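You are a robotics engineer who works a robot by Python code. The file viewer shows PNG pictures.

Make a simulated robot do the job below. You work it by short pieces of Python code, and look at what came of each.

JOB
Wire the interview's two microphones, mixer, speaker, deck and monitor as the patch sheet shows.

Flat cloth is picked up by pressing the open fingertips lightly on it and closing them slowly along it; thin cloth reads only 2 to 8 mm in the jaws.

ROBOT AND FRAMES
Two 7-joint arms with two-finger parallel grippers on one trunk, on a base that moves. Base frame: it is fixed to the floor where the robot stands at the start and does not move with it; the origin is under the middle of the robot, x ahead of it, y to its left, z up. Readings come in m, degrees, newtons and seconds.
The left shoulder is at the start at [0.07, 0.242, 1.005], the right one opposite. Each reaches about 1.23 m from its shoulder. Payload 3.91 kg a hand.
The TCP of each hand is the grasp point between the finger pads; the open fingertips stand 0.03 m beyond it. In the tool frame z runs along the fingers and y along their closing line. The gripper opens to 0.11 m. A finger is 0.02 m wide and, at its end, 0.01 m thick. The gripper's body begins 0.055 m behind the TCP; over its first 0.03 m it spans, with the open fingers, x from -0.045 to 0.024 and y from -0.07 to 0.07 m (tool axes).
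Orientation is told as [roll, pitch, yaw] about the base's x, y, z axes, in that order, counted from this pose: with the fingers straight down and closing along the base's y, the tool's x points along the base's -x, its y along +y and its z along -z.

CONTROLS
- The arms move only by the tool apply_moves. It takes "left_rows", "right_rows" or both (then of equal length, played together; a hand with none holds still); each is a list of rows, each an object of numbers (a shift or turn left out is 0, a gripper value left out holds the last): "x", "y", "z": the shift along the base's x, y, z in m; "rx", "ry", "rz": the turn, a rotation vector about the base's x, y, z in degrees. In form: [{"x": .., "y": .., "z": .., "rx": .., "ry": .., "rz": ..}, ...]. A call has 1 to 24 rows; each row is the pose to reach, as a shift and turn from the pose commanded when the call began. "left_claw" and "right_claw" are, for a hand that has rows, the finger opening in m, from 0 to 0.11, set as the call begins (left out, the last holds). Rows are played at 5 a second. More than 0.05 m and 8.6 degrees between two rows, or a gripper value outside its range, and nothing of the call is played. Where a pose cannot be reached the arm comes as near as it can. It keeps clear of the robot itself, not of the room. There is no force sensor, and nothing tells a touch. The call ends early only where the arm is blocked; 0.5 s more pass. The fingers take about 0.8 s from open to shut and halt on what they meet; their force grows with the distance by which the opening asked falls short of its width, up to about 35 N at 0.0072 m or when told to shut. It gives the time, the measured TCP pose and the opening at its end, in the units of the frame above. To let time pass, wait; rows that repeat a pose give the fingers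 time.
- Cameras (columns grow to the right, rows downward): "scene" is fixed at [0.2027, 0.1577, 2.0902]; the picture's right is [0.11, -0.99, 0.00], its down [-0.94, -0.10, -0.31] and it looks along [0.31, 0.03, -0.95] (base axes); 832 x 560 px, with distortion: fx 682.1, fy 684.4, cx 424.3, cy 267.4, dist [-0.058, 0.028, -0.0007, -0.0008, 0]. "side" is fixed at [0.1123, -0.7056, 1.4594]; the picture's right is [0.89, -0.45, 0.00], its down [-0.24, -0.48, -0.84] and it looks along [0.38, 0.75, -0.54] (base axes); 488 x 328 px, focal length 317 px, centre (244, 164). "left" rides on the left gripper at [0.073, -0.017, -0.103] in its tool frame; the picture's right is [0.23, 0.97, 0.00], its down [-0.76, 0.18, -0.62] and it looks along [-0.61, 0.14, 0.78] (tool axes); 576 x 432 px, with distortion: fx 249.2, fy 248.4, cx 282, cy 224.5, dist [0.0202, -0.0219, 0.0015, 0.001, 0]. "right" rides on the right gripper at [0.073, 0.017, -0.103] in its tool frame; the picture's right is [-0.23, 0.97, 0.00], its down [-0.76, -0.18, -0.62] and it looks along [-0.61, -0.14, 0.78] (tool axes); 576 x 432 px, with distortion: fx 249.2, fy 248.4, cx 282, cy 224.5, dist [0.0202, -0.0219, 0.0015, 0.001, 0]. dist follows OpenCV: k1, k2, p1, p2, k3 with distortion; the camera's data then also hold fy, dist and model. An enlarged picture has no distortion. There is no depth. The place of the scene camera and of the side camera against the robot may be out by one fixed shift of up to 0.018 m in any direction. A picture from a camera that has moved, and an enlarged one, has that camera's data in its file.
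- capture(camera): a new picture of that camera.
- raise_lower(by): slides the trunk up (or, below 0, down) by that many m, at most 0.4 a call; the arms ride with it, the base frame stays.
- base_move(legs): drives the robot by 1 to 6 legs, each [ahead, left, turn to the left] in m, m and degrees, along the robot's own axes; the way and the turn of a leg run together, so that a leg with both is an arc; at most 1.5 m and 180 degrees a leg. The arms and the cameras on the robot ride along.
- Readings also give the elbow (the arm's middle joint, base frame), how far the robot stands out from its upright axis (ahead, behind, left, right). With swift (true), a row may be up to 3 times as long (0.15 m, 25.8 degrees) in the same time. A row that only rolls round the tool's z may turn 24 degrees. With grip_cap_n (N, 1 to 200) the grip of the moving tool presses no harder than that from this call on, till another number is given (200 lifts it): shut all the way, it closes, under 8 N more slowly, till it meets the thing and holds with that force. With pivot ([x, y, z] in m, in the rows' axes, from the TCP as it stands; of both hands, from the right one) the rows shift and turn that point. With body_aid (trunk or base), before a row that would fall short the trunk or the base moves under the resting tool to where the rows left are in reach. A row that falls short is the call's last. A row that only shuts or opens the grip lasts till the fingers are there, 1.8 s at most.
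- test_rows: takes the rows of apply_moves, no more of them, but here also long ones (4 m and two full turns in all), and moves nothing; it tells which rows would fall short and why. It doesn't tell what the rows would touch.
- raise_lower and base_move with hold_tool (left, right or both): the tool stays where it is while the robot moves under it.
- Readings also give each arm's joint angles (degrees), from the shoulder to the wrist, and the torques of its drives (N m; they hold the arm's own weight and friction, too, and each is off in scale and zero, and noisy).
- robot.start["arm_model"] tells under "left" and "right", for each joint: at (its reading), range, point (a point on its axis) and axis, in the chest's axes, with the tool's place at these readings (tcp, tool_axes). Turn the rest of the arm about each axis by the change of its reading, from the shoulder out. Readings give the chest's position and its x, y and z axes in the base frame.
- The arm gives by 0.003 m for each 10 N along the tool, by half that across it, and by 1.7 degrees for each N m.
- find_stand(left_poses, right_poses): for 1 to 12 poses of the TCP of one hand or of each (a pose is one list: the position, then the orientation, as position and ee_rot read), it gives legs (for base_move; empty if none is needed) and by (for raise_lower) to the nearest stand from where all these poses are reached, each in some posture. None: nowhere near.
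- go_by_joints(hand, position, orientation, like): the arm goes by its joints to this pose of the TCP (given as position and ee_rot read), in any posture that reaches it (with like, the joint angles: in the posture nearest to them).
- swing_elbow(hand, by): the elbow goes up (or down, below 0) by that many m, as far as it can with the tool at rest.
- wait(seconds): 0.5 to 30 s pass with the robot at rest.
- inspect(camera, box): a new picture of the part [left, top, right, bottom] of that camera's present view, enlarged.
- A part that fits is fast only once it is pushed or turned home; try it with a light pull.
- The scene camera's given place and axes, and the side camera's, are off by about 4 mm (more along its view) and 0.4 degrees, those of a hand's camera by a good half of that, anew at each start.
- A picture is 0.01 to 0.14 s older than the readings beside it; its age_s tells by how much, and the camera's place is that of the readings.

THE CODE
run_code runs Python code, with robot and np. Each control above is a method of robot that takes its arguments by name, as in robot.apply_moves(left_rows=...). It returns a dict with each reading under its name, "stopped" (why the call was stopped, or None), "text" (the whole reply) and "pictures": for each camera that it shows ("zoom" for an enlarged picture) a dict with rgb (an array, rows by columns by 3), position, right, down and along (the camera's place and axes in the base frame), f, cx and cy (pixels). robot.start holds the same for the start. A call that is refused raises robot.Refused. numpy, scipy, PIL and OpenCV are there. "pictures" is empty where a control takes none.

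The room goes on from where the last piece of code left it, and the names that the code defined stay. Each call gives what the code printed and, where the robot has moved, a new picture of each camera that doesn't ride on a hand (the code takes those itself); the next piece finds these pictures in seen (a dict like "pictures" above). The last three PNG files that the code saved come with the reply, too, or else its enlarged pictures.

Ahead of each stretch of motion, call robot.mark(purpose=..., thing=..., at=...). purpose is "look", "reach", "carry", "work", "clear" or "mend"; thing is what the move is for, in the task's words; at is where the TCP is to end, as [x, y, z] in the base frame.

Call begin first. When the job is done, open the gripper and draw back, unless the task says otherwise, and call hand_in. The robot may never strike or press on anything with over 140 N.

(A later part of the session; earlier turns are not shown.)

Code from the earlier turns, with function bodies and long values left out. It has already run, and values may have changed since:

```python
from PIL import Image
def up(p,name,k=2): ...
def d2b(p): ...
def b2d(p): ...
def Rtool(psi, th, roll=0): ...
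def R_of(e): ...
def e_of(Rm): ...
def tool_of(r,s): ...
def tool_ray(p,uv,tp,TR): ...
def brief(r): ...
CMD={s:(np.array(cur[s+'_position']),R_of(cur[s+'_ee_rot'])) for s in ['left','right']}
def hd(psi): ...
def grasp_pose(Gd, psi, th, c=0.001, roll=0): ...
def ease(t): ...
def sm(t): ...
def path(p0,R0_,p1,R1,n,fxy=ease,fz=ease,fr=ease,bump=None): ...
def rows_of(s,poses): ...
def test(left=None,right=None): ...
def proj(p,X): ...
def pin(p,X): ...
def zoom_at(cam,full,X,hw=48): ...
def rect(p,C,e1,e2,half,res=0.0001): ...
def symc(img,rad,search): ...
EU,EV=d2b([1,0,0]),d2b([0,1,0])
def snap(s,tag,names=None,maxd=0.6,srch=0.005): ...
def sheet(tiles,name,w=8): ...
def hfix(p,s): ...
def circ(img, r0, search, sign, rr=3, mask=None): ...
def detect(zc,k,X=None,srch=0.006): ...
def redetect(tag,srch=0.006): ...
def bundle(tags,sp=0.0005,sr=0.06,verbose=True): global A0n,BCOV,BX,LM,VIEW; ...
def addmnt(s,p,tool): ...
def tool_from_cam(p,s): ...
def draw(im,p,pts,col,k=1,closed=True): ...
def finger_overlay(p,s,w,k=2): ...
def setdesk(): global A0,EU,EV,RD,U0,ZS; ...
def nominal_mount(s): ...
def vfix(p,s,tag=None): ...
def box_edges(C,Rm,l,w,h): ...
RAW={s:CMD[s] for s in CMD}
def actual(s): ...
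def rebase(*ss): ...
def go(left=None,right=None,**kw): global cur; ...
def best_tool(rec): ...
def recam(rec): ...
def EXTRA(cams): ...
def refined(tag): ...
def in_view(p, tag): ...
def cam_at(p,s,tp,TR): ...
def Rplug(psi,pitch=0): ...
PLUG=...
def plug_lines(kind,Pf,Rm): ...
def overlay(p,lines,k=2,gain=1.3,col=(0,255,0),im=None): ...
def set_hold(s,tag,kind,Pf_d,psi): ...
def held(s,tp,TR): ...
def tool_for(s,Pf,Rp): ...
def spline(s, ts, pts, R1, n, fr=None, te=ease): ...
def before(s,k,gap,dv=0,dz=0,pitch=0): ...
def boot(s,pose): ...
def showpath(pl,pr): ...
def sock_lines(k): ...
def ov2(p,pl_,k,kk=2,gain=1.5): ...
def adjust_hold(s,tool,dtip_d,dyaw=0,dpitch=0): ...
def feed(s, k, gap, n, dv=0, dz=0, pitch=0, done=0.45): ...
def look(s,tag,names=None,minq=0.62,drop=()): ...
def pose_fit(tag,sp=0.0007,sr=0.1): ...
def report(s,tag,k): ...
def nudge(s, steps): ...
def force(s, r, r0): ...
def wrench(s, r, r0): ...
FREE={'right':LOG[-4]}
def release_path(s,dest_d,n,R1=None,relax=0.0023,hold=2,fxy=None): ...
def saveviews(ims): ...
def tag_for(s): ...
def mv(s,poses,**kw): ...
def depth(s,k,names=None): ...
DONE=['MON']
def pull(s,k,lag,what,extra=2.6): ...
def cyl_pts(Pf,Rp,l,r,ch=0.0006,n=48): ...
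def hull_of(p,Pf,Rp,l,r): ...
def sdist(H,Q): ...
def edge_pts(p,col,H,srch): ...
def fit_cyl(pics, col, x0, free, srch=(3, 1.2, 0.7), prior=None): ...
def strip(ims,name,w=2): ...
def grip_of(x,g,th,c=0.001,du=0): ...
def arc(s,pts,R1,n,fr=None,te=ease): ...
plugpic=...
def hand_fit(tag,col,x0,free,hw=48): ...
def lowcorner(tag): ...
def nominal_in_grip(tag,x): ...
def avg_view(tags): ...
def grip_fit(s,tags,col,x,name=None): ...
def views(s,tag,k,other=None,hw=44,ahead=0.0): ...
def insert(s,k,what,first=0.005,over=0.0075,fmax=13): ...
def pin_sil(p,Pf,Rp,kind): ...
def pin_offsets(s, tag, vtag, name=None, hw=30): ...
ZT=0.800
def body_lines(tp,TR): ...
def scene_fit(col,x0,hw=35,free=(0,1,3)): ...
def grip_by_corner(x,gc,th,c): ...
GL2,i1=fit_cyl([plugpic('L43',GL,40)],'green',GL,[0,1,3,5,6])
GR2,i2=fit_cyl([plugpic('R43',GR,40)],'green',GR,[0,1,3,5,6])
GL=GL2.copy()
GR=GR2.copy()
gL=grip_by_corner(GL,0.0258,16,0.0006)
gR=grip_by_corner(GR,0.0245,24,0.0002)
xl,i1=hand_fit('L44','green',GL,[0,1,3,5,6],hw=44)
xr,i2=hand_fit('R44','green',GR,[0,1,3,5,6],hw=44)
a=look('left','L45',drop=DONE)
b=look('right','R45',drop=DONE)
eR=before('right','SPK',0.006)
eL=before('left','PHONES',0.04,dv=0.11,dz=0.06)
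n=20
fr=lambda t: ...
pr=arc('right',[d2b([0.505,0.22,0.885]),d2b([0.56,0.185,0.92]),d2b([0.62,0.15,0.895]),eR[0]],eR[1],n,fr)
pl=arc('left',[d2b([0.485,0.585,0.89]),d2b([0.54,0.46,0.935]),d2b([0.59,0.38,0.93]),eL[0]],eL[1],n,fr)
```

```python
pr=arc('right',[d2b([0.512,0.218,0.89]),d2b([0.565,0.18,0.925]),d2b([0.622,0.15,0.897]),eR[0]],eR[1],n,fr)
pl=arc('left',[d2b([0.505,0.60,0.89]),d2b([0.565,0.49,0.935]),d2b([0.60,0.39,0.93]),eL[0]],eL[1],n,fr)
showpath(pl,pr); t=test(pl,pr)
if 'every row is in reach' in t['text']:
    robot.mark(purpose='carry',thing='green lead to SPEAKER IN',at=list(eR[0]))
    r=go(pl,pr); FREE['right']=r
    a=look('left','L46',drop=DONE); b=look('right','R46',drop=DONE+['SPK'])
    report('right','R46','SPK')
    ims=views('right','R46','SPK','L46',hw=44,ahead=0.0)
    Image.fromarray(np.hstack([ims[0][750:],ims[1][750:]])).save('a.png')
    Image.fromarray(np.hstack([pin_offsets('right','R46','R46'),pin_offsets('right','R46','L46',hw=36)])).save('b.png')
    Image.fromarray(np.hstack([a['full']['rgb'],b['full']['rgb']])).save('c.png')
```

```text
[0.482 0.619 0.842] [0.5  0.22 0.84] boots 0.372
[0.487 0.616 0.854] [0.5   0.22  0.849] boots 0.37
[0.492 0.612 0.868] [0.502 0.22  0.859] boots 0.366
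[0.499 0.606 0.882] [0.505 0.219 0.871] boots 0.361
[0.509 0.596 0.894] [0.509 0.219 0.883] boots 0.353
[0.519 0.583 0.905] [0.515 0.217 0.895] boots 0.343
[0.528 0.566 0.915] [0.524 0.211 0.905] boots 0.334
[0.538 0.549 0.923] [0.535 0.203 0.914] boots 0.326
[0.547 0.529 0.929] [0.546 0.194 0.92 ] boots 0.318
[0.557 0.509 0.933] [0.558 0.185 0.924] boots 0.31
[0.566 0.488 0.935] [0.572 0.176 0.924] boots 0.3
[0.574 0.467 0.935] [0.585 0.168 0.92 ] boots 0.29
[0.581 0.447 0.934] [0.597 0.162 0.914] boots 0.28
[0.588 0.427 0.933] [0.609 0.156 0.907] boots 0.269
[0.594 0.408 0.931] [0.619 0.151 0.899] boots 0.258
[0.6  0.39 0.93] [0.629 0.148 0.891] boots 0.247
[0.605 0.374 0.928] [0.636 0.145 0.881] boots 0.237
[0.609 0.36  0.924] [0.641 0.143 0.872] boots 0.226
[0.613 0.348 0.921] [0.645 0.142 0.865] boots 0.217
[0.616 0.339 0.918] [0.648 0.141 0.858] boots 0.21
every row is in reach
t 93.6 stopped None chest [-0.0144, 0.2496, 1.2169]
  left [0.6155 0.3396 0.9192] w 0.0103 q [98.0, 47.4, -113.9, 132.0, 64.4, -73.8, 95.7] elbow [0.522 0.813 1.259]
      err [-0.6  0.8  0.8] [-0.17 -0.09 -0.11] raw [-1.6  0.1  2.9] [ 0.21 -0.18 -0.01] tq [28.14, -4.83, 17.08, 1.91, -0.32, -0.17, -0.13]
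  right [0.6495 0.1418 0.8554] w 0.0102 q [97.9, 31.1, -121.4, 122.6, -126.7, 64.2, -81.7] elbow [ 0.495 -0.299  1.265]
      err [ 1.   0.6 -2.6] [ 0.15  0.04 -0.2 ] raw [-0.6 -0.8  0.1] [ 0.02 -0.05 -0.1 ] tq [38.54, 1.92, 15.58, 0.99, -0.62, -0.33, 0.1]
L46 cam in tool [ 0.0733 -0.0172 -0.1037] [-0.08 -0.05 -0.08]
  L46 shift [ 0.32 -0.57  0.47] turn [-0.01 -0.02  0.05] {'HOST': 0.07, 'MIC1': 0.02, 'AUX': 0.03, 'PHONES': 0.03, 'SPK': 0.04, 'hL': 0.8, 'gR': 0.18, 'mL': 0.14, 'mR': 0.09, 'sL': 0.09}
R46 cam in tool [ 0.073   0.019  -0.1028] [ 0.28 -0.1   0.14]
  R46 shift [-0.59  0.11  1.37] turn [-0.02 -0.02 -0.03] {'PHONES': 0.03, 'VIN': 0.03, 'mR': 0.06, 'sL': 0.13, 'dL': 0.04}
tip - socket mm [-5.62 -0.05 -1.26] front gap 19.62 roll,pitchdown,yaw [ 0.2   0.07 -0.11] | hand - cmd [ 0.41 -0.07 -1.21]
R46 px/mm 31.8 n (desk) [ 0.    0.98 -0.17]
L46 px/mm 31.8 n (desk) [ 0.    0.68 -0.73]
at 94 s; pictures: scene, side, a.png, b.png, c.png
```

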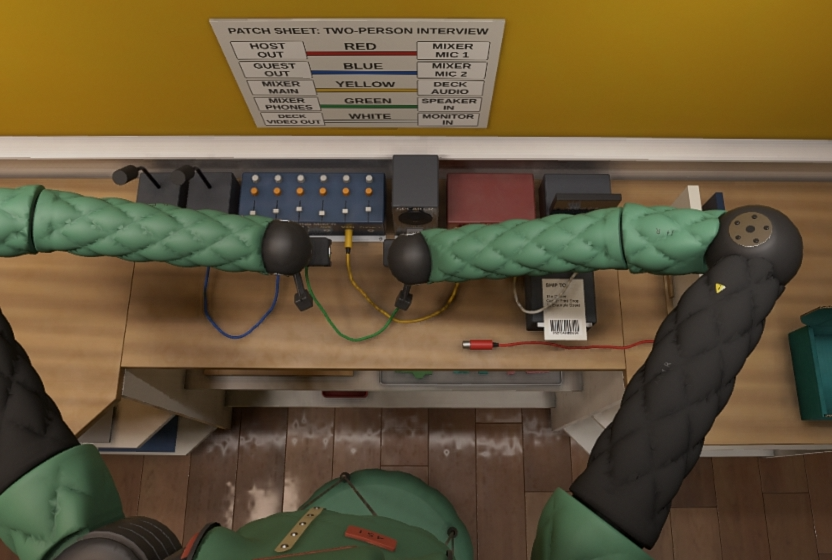

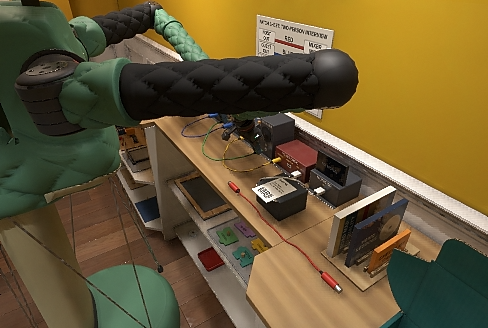

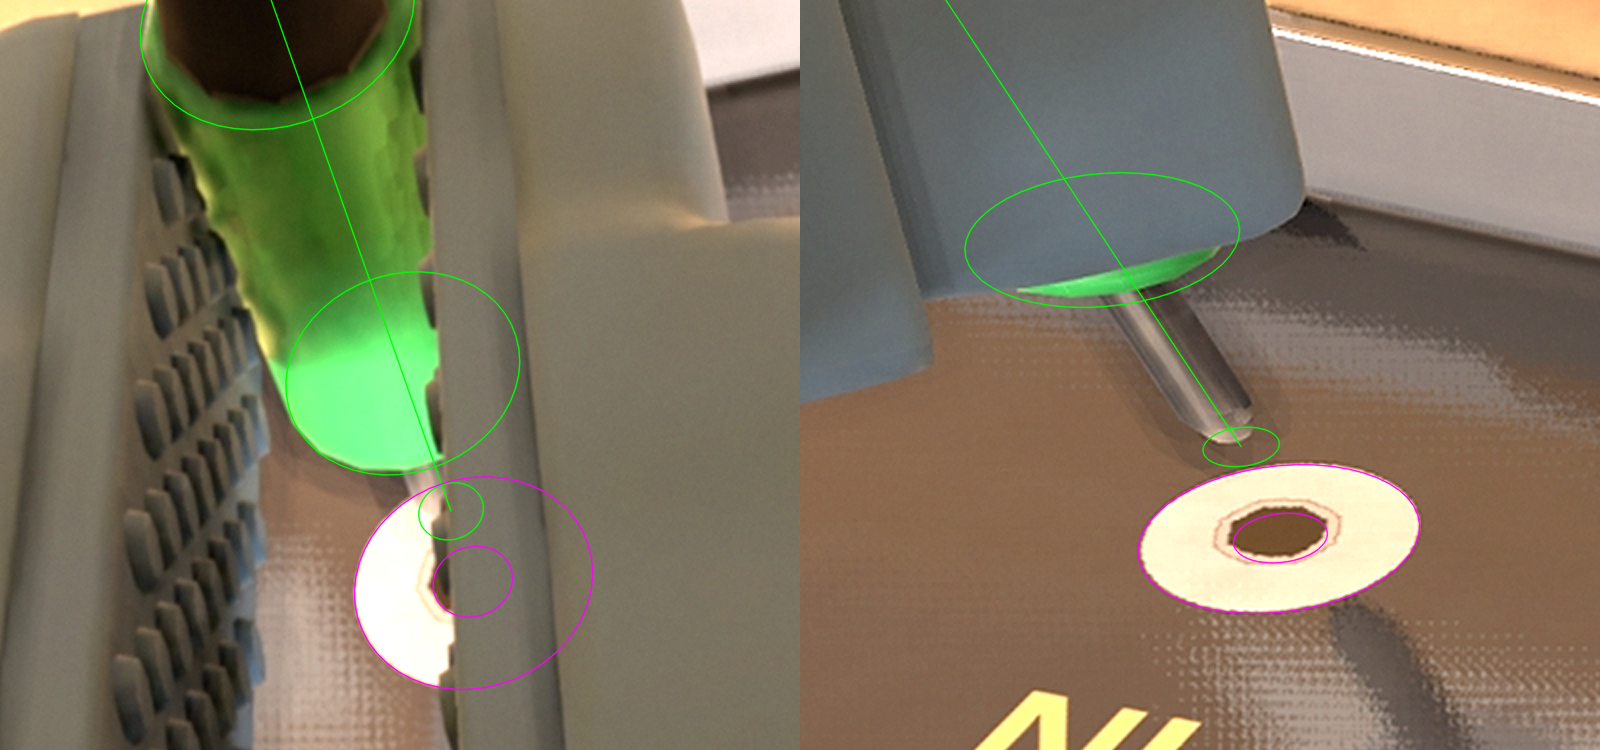

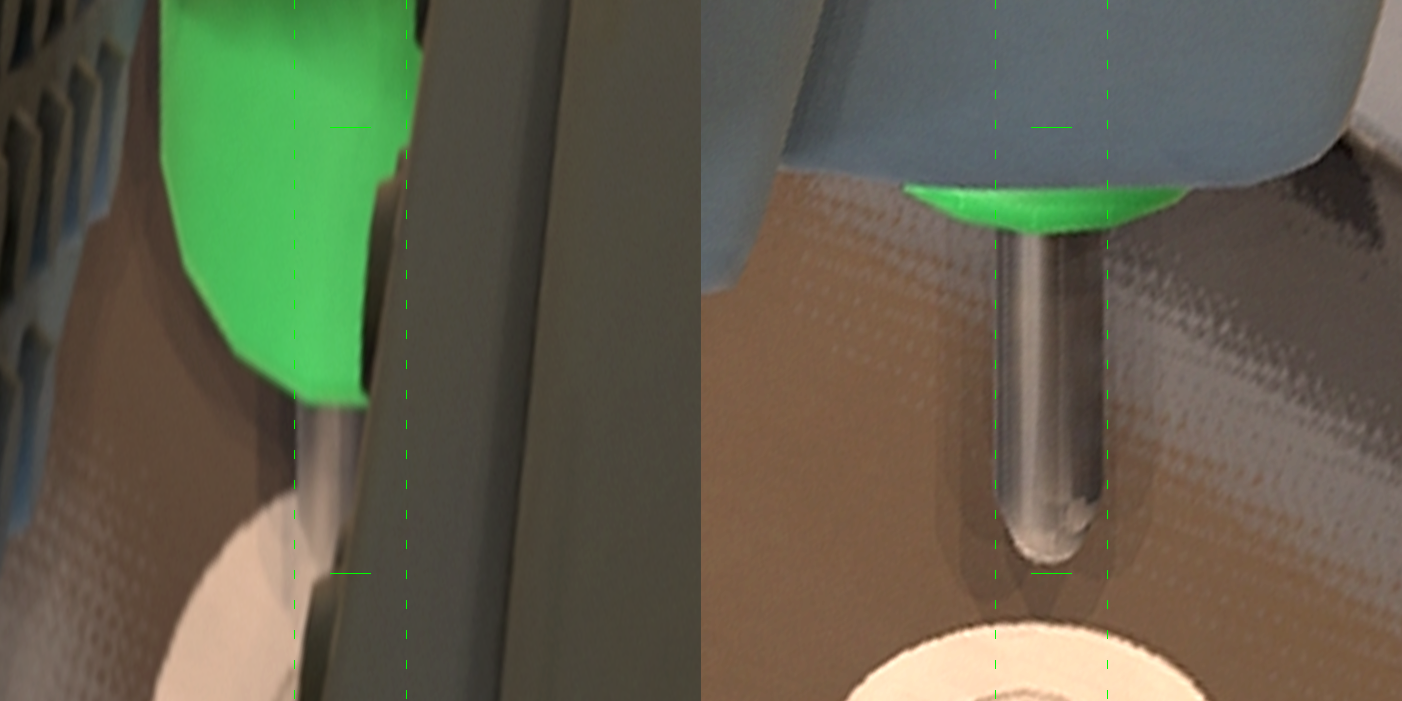

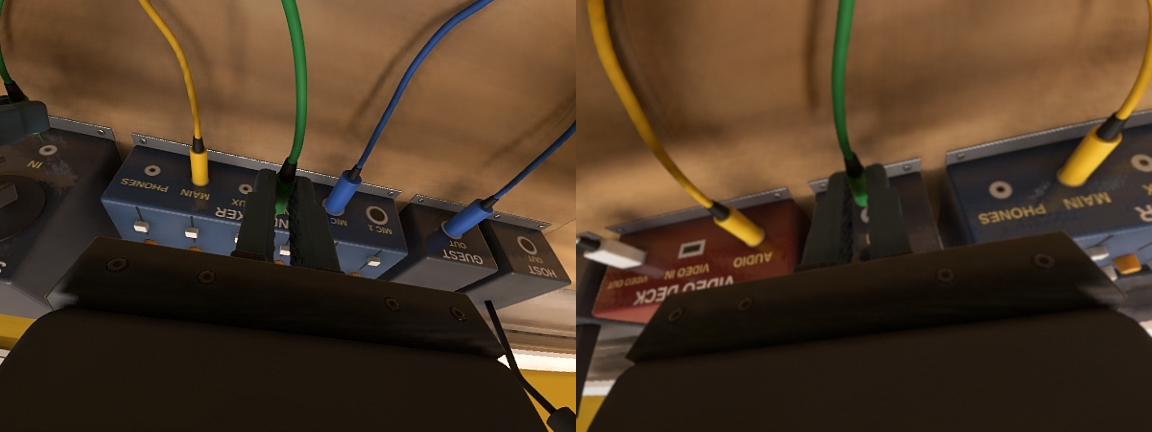

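```python
CMD['right']=refined('R46')
t,d,lag=insert('right','SPK','green plug into SPEAKER IN',first=0.0045,over=0.0075)
a=look('left','L47',drop=DONE+['SPK','hL'])
saveviews(views('right',t,'SPK','L47',hw=44)); up(a['full'],'c.png')
```

```text
t 95.0 stopped None chest [-0.0147, 0.2497, 1.2168]
  left [0.615  0.3394 0.9192] w 0.0103 q [98.0, 47.3, -113.9, 132.1, 64.3, -73.8, 95.7] elbow [0.522 0.813 1.259]
      err [-1.1  0.6  0.8] [-0.17 -0.1  -0.14] raw [-2.1 -0.1  3. ] [ 0.2  -0.18 -0.05] tq [28.18, -4.64, 16.99, 2.07, -0.28, -0.02, -0.23]
  right [0.6592 0.1415 0.8574] w 0.0102 q [98.1, 30.9, -121.2, 121.4, -125.6, 63.6, -83.0] elbow [ 0.492 -0.299  1.266]
      err [ 0.2  0.3 -0.5] [ 0.31  0.35 -0.04] raw [-1.  -1.2  0.9] [ 0.38  0.33 -0.05] tq [40.52, 1.87, 16.98, -1.25, -1.13, -0.43, 0.1]
  force right [2.7 0.7 0.7]
R111 cam in tool [ 0.0727  0.0163 -0.1023] [-0.11  0.   -0.12]
  R111 shift [ 0.01 -0.32  0.57] turn [-0.08 -0.03 -0.01] {'PHONES': 0.02, 'VIN': 0.03, 'mR': 0.03, 'sL': 0.1, 'dL': 0.04}
tip - socket mm [ 4.3  -0.    0.15] front gap 9.7 roll,pitchdown,yaw [ 0.17  0.33 -0.13] | hand - cmd [-0.05  0.01  0.39]
t 96.0 stopped None chest [-0.0168, 0.2491, 1.2185]
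  left [0.6153 0.3381 0.9196] w 0.0103 q [98.0, 47.3, -113.9, 131.9, 64.4, -73.8, 95.6] elbow [0.522 0.813 1.259]
      err [-0.8 -0.7  1.2] [-0.28 -0.2  -0.22] raw [-1.9 -1.4  3.4] [ 0.09 -0.29 -0.13] tq [27.71, -5.34, 16.62, 1.74, -0.22, -0.03, -0.19]
  right [0.6709 0.1407 0.8576] w 0.0102 q [98.1, 30.5, -120.9, 119.6, -123.8, 63.0, -84.7] elbow [ 0.496 -0.294  1.264]
      err [-5.2 -0.5 -0.3] [ 0.    0.92 -0.22] raw [-6.4 -2.   1.1] [ 0.07  0.91 -0.24] tq [46.32, 2.51, 21.76, -9.83, -4.07, -0.85, 0.12]
  force right [19.   3.9  0.7]
R112 cam in tool [ 0.0723  0.016  -0.1026] [ 0.05 -0.12 -0.08]
  R112 shift [-0.58  0.22  0.9 ] turn [ 0.02  0.   -0.02] {'PHONES': 0.03, 'VIN': 0.05, 'mR': 0.06, 'sL': 0.11, 'dL': 0.07, 'dR': 0.12}
tip - socket mm [14.93  0.02 -0.21] front gap -0.93 roll,pitchdown,yaw [ 0.03  0.98 -0.28] | hand - cmd [-6.26  0.2   0.5 ]
L47 cam in tool [ 0.0729 -0.0177 -0.1034] [ 0.14 -0.06 -0.09]
  L47 shift [-0.09 -0.    0.08] turn [-0.02  0.01  0.09] {'HOST': 0.02, 'MIC1': 0.02, 'AUX': 0.03, 'PHONES': 0.03, 'hR': 0.05, 'gR': 0.11, 'mL': 0.09, 'mR': 0.09, 'sL': 0.08}
at 96 s; pictures: scene, side, a.png, b.png, c.png
```

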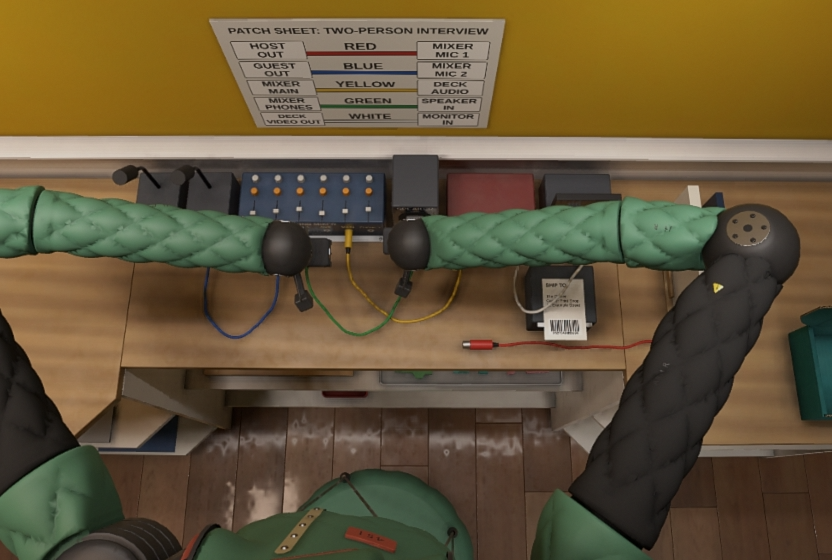

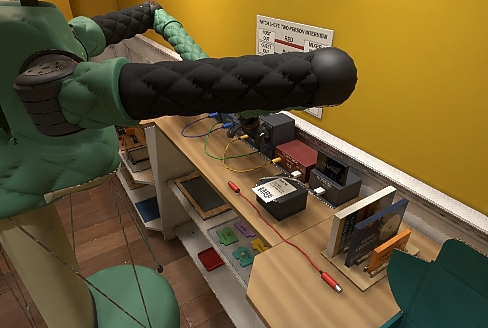

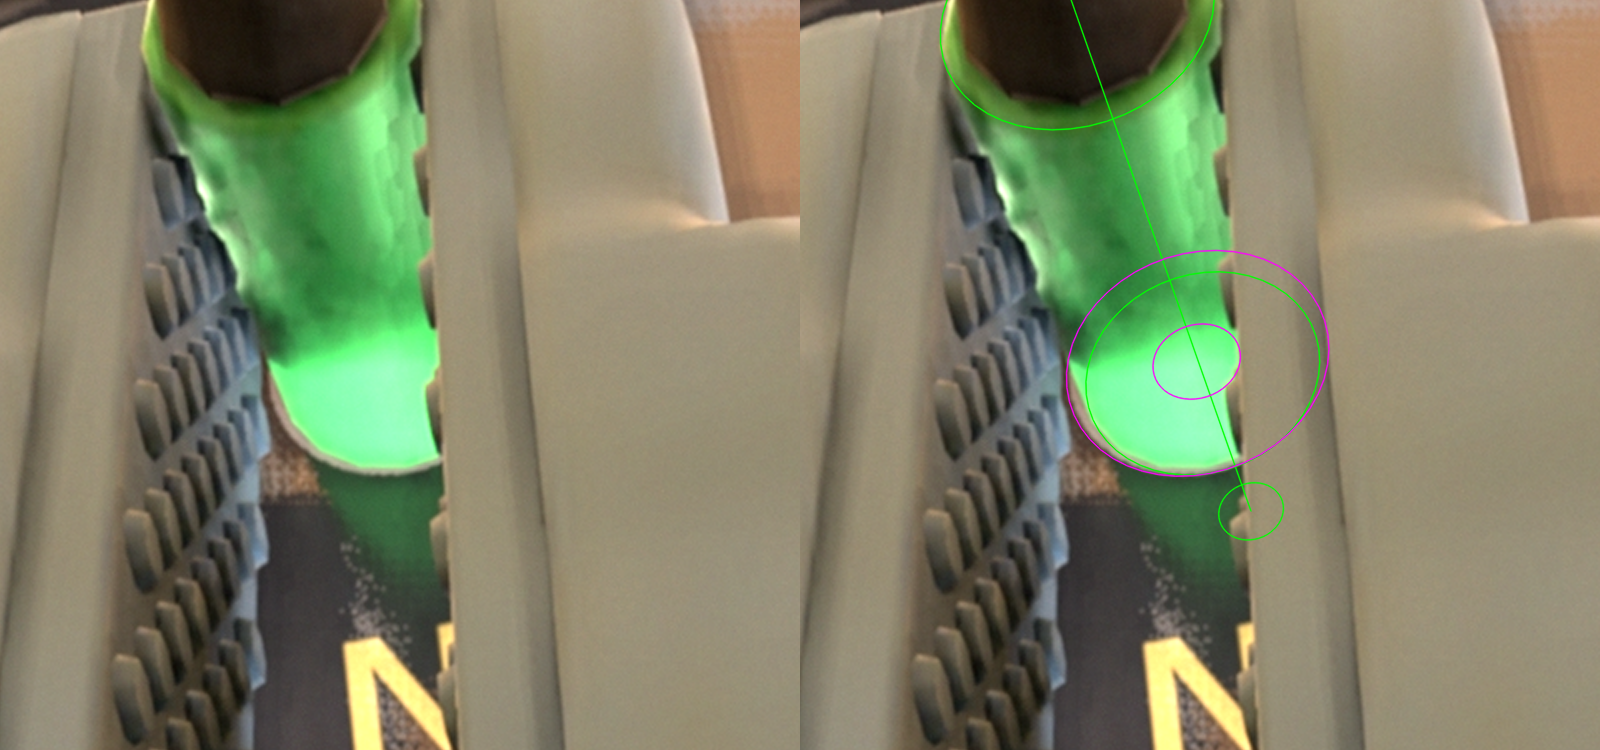

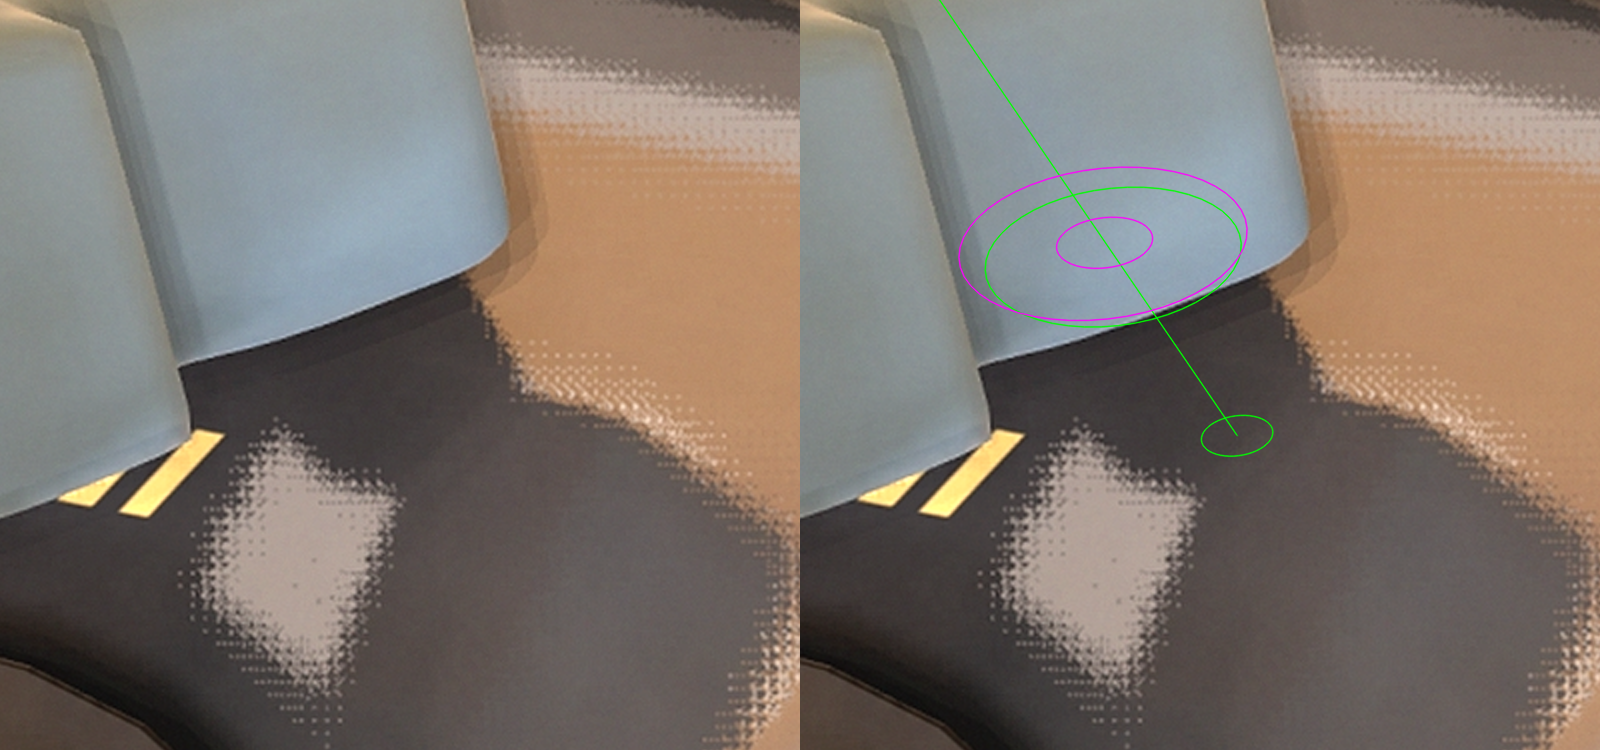

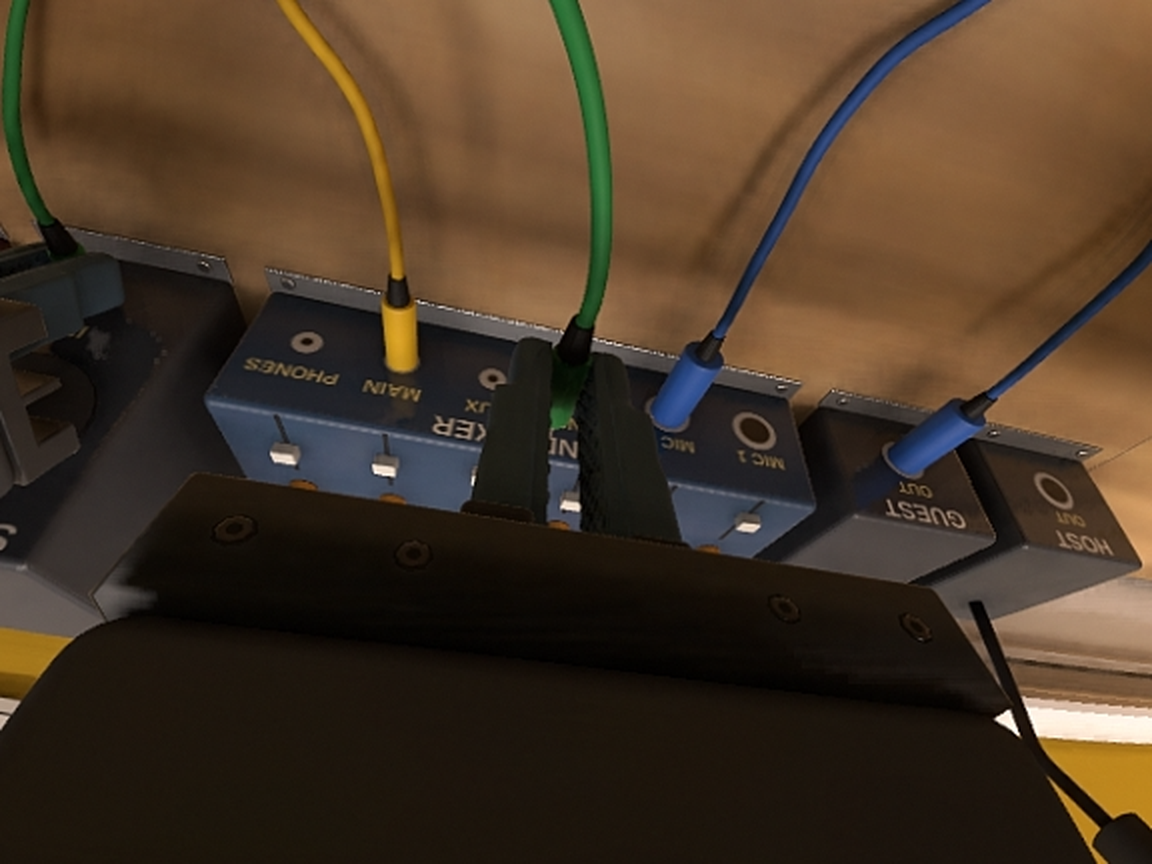

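```python
d0=d
t,d,lag=pull('right','SPK',lag,'green plug in SPEAKER IN',extra=3.2)
def release_arc(s,lag,dest,n,R1=None,first=(-0.008,0,0.032),via=(),fr=None):
    p0=CMD[s][0]+EU*lag[0]; R0_=CMD[s][1]; keep=CMD[s]; CMD[s]=(p0,R0_)
    out=[(p0,R0_)]*2+arc(s,[p0+d2b(first)]+[d2b(v) for v in via]+[d2b(dest)],R0_ if R1 is None else R1,n-2,fr=fr or (lambda t:ease((t-0.2)/0.8))); CMD[s]=keep; return out
if d>d0-0.0005:
    DONE.append('SPK')
    CMD['left']=refined('L47'); n=13
    pr=release_arc('right',lag,[0.61,0.035,0.94],9,R1=Rtool(0,17)); pr+=[pr[-1]]*(n-9)
    eL=before('left','PHONES',0.006)
    pl=[CMD['left']]*4+arc('left',[d2b([0.635,0.255,0.905]),d2b([0.646,0.231,0.878]),eL[0]],eL[1],n-4)
    showpath(pl,pr); tt=test(pl,pr); assert 'every row' in tt['text']
    robot.mark(purpose='carry',thing='green plug to MIXER PHONES',at=list(eL[0]))
    r=go(pl,pr,right_claw=0.03); FREE['left']=r
    a=look('left','L48',drop=DONE+['PHONES']); b=look('right','R48',drop=DONE)
    report('left','L48','PHONES')
    ims=views('left','L48','PHONES','R48',hw=44)
    Image.fromarray(np.hstack([ims[0][750:],ims[1][750:]])).save('a.png')
    Image.fromarray(np.hstack([pin_offsets('left','L48','L48'),pin_offsets('left','L48','R48',hw=36)])).save('b.png')
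    Image.fromarray(np.hstack([a['full']['rgb'],b['full']['rgb']])).save('c.png')
```

```text
t 96.8 stopped None chest [-0.0139, 0.2501, 1.2178]
  left [0.6162 0.3404 0.919 ] w 0.0103 q [98.0, 47.3, -113.9, 132.1, 64.3, -73.8, 95.7] elbow [0.522 0.813 1.259]
      err [0.1 1.5 0.6] [-0.38 -0.21 -0.1 ] raw [-1.   0.8  2.8] [-0.01 -0.29 -0.01] tq [28.32, -4.42, 16.72, 2.23, -0.34, -0.18, -0.14]
  right [0.6705 0.1415 0.8571] w 0.0102 q [97.9, 30.8, -120.9, 120.3, -125.5, 63.4, -83.7] elbow [ 0.497 -0.295  1.267]
      err [ 3.9  0.3 -0.9] [ 0.13 -0.06 -0.19] raw [ 2.7 -1.2  0.6] [ 0.2  -0.08 -0.2 ] tq [37.81, 0.23, 15.95, 4.0, 0.51, -0.7, -0.07]
  force right [-7.2  1.1  2.1]
R113 cam in tool [ 0.0725  0.017  -0.1024] [ 0.05 -0.21  0.03]
  R113 shift [-0.56 -0.11  0.91] turn [ 0.    0.   -0.07] {'PHONES': 0.03, 'VIN': 0.04, 'mR': 0.05, 'sL': 0.07, 'dL': 0.07, 'dR': 0.1}
tip - socket mm [14.97 -0.   -0.05] front gap -0.97 roll,pitchdown,yaw [ 0.12  0.04 -0.24] | hand - cmd [ 2.8   0.12 -0.02]
[0.615 0.339 0.919] [0.669 0.141 0.858] boots 0.214
[0.615 0.339 0.919] [0.669 0.141 0.858] boots 0.214
[0.615 0.339 0.919] [0.666 0.141 0.874] boots 0.209
[0.615 0.339 0.919] [0.658 0.14  0.897] boots 0.205
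[0.617 0.328 0.919] [0.646 0.124 0.917] boots 0.207
[0.619 0.313 0.918] [0.634 0.099 0.93 ] boots 0.215
[0.623 0.296 0.916] [0.624 0.073 0.937] boots 0.224
[0.628 0.277 0.912] [0.616 0.051 0.939] boots 0.229
[0.634 0.259 0.906] [0.61  0.035 0.94 ] boots 0.228
[0.64  0.243 0.897] [0.61  0.035 0.94 ] boots 0.215
[0.645 0.233 0.883] [0.61  0.035 0.94 ] boots 0.21
[0.648 0.23  0.869] [0.61  0.035 0.94 ] boots 0.212
[0.65  0.229 0.858] [0.61  0.035 0.94 ] boots 0.216
every row is in reach
t 100.6 stopped None chest [-0.0148, 0.2483, 1.2256]
  left [0.6515 0.2284 0.8574] w 0.0103 q [90.9, 33.1, -112.7, 120.2, 62.0, -72.9, 100.1] elbow [0.592 0.698 1.219]
      err [ 1.5 -0.4 -1. ] [ 0.14  0.23 -0.17] raw [-0.6 -1.4  2.2] [ 0.25 -0.03 -0.21] tq [32.56, -2.53, 17.74, 2.85, -0.32, -0.05, -0.1]
  right [0.6114 0.0363 0.9404] w 0.0302 q [107.0, 45.3, -122.3, 129.7, -112.4, 64.1, -96.3] elbow [ 0.392 -0.401  1.326]
      err [1.4 1.3 0.4] [-0.04  0.02  0.06] raw [ 0.2 -0.2  1.9] [0.02 0.   0.03] tq [33.28, -2.32, 14.85, -0.63, -0.53, -0.45, 0.07]
L48 cam in tool [ 0.0727 -0.0175 -0.1044] [ 0.22 -0.23 -0.03]
  L48 shift [ 0.   -0.17  0.78] turn [-0.02 -0.03  0.04] {'MIC1': 0.03, 'LINE': 0.03, 'AUX': 0.02, 'sL': 0.03, 'dL': 0.03}
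R48 cam in tool [ 0.0718  0.0184 -0.1018] [ 0.03 -0.09 -0.26]
  R48 shift [ 0.07 -0.28  0.13] turn [-0.02 -0.01 -0.01] {'PHONES': 0.02, 'mR': 0.02, 'sL': 0.11, 'dL': 0.09, 'oL': 0.0}
tip - socket mm [-4.77 -0.11 -1.24] front gap 18.77 roll,pitchdown,yaw [ 0.18  0.3  -0.09] | hand - cmd [ 1.37 -0.13 -1.03]
L48 px/mm 31.8 n (desk) [0.   0.98 0.18]
R48 px/mm 31.8 n (desk) [0.   0.72 0.69]
at 101 s; pictures: scene, side, a.png, b.png, c.png
```

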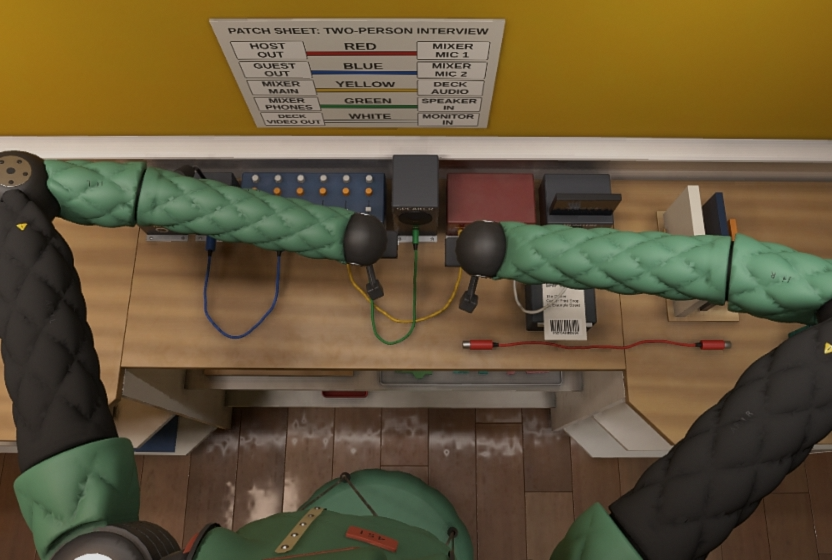

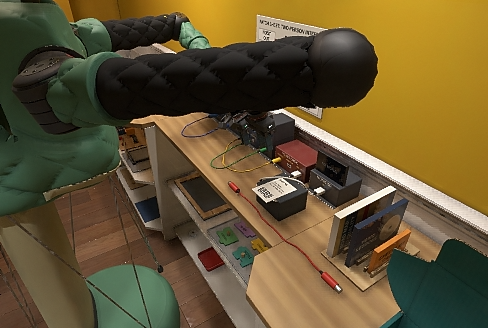

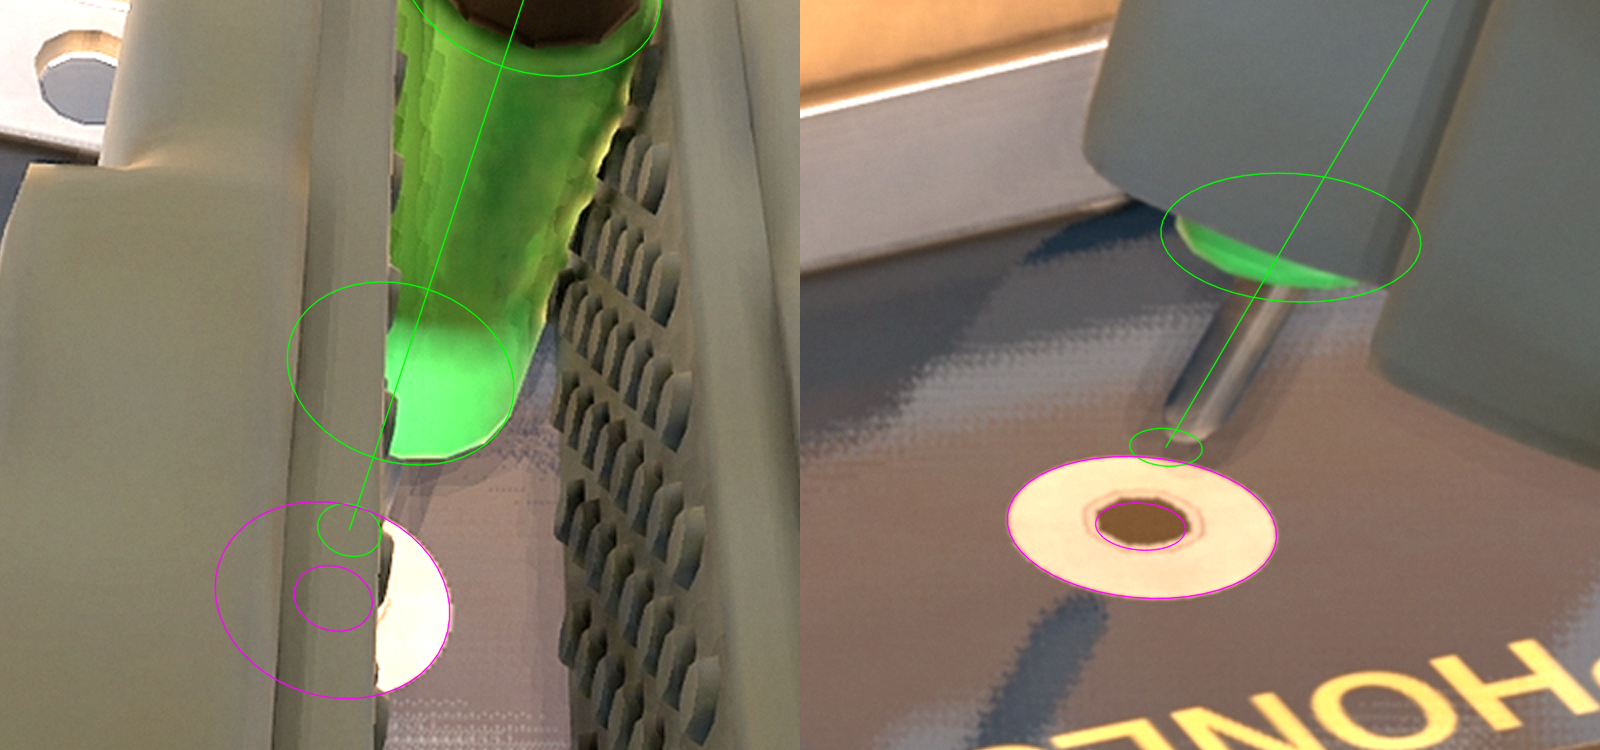

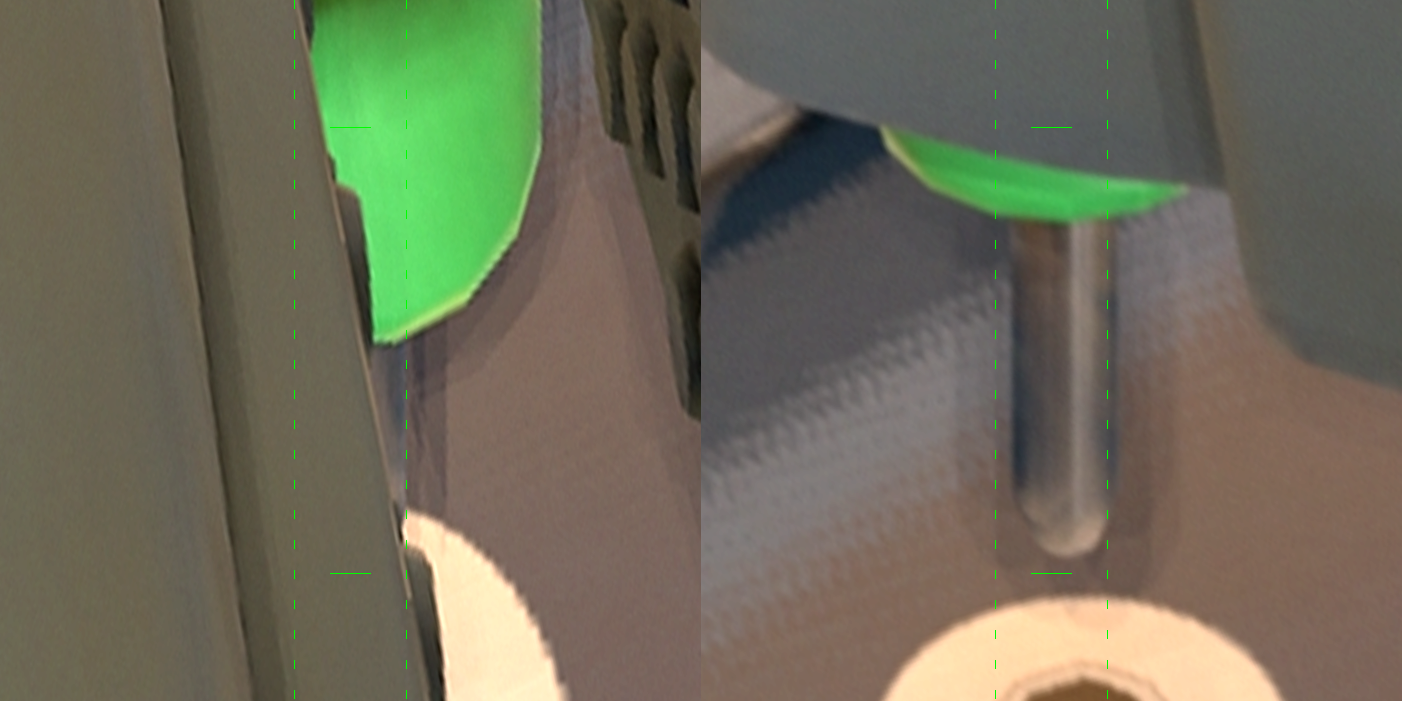

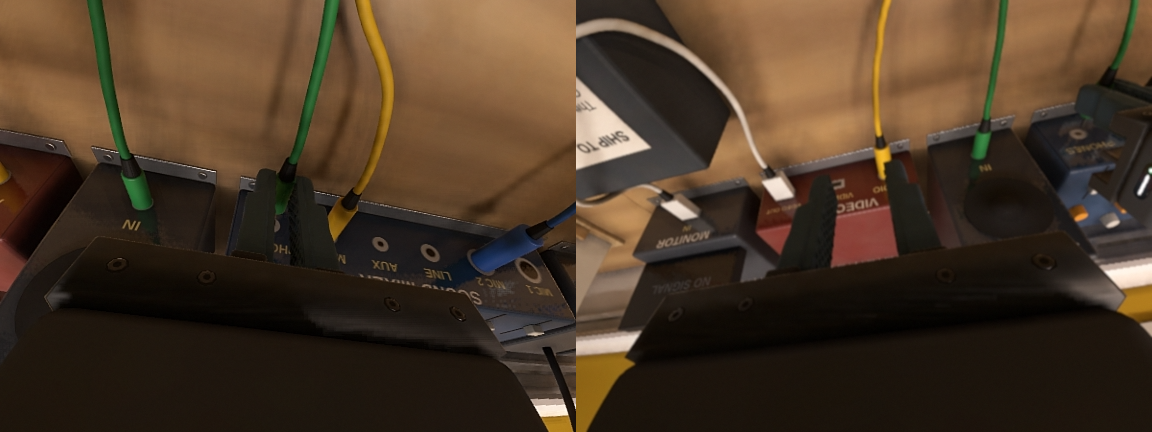

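```python
adjust_hold('left',refined('L48'),[-0.0008,-0.00007,0.00065])
CMD['left']=refined('L48')
t,d,lag=insert('left','PHONES','green plug into MIXER PHONES',first=0.0045,over=0.0078)
look('right','R49',drop=DONE+['PHONES'])
ims=views('left',t,'PHONES','R49',hw=44); Image.fromarray(np.hstack([ims[0][:750],ims[1][:750]])).save('a.png')
d0=d
if d>0.0138:
    t,d,lag=pull('left','PHONES',lag,'green plug in MIXER PHONES',extra=3.5)
RL,i1=scene_fit('red',[0.476,0.037,ZT+.0095,90,0,.0425,.0093]); RR,i2=scene_fit('red',[0.477,-0.450,ZT+.0095,-90,0,.0425,.0093]); strip(i1+i2,'b.png')
```

```text
t 102.1 stopped None chest [-0.0152, 0.2481, 1.2257]
  left [0.6594 0.2296 0.8579] w 0.0103 q [90.9, 33.1, -112.4, 119.1, 62.4, -72.5, 98.9] elbow [0.592 0.698 1.219]
      err [-1.9  0.7  0.1] [ 0.24  0.32 -0.13] raw [-2.6 -0.4  2.3] [ 0.54  0.36 -0.25] tq [33.49, -0.46, 17.98, 0.57, -0.49, -0.15, -0.15]
  right [0.611  0.0354 0.9395] w 0.0302 q [107.0, 45.3, -122.2, 129.7, -112.3, 64.1, -96.4] elbow [ 0.392 -0.401  1.326]
      err [ 1.   0.4 -0.5] [-0.02  0.04  0.02] raw [-0.2 -1.1  0.9] [0.05 0.03 0.  ] tq [32.8, -3.52, 14.94, -1.14, -0.43, -0.5, 0.01]
  force left [ 1.4  0.4 -0.5]
L114 cam in tool [ 0.0736 -0.0157 -0.1034] [ 0.08 -0.14 -0.13]
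  L114 shift [0.79 0.09 0.18] turn [-0.06 -0.04  0.03] {'MIC1': 0.03, 'LINE': 0.03, 'AUX': 0.02, 'mR': 0.03, 'sL': 0.02, 'dL': 0.05}
tip - socket mm [ 3.52  0.07 -0.1 ] front gap 10.48 roll,pitchdown,yaw [ 0.19  0.34 -0.12] | hand - cmd [-0.82  0.06  0.14]
t 103.1 stopped None chest [-0.0169, 0.2474, 1.2255]
  left [0.6716 0.229  0.8579] w 0.0103 q [90.7, 33.1, -111.9, 117.3, 64.1, -72.1, 96.6] elbow [0.59  0.701 1.219]
      err [-7.2  0.1  0.2] [ 0.2   1.17 -0.23] raw [-7.9 -1.   2.3] [ 0.49  1.21 -0.36] tq [38.96, 3.37, 21.94, -11.03, -3.91, -0.35, -0.17]
  right [0.611  0.0348 0.9416] w 0.0302 q [107.0, 45.2, -122.2, 129.6, -112.2, 64.0, -96.5] elbow [ 0.392 -0.401  1.326]
      err [ 1.  -0.2  1.6] [0.01 0.03 0.01] raw [-0.2 -1.7  3. ] [ 0.08  0.01 -0.01] tq [32.53, -3.26, 14.78, -1.03, -0.44, -0.51, 0.05]
  force left [19.  -0.6 -1.8]
L115 cam in tool [ 0.0725 -0.0163 -0.1033] [ 0.03  0.01 -0.14]
  L115 shift [0.23 0.19 0.57] turn [ 0.06 -0.03  0.08] {'MIC1': 0.02, 'LINE': 0.01, 'AUX': 0.05, 'mR': 0.03, 'sL': 0.09}
tip - socket mm [14.3   0.   -0.13] front gap -0.3 roll,pitchdown,yaw [ 0.24  1.12 -0.19] | hand - cmd [-7.14  0.02  0.63]
R49 cam in tool [ 0.0711  0.0171 -0.1031] [ 0.05  0.03 -0.01]
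  R49 shift [-0.42  0.06  0.65] turn [ 0.02 -0.   -0.03] {'mR': 0.03, 'sL': 0.07, 'dL': 0.05, 'oL': 0.08}
t 105.1 stopped None chest [-0.0131, 0.2477, 1.2324]
  left [0.6695 0.2291 0.8586] w 0.0103 q [90.1, 33.1, -112.1, 118.0, 61.9, -72.2, 98.0] elbow [0.593 0.7   1.218]
      err [1.3 0.2 0.8] [ 0.16  0.09 -0.3 ] raw [ 0.6 -0.9  3. ] [ 0.45  0.12 -0.42] tq [34.4, -2.91, 20.34, 3.9, -0.8, -0.22, 0.05]
  right [0.6125 0.0354 0.9422] w 0.0302 q [106.6, 45.1, -122.5, 129.6, -113.0, 63.9, -96.0] elbow [ 0.396 -0.4    1.329]
      err [2.5 0.4 2.2] [-0.09 -0.02 -0.01] raw [ 1.3 -1.1  3.7] [-0.02 -0.04 -0.03] tq [30.63, -2.04, 13.09, -0.75, -0.06, -0.43, -0.04]
  force left [0.8 0.3 5. ]
L116 cam in tool [ 0.072  -0.0164 -0.1047] [0.11 0.03 0.01]
  L116 shift [-0.06  0.08  0.17] turn [-0.02 -0.01  0.1 ] {'MIC1': 0.03, 'LINE': 0.04, 'AUX': 0.03, 'mR': 0.06, 'sL': 0.04, 'dL': 0.03}
tip - socket mm [12.25  0.11 -0.  ] front gap 1.75 roll,pitchdown,yaw [ 0.15  0.05 -0.15] | hand - cmd [0.96 0.15 0.03]
fit red [0.4755 0.0377 0.8095] [90.  0.] [42.5  9.3] med mm 0.023 140
fit red [ 0.4758 -0.4469  0.8095] [-89.97   0.  ] [42.5  9.3] med mm 0.088 148
at 105 s; pictures: scene, side, a.png, b.png
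```

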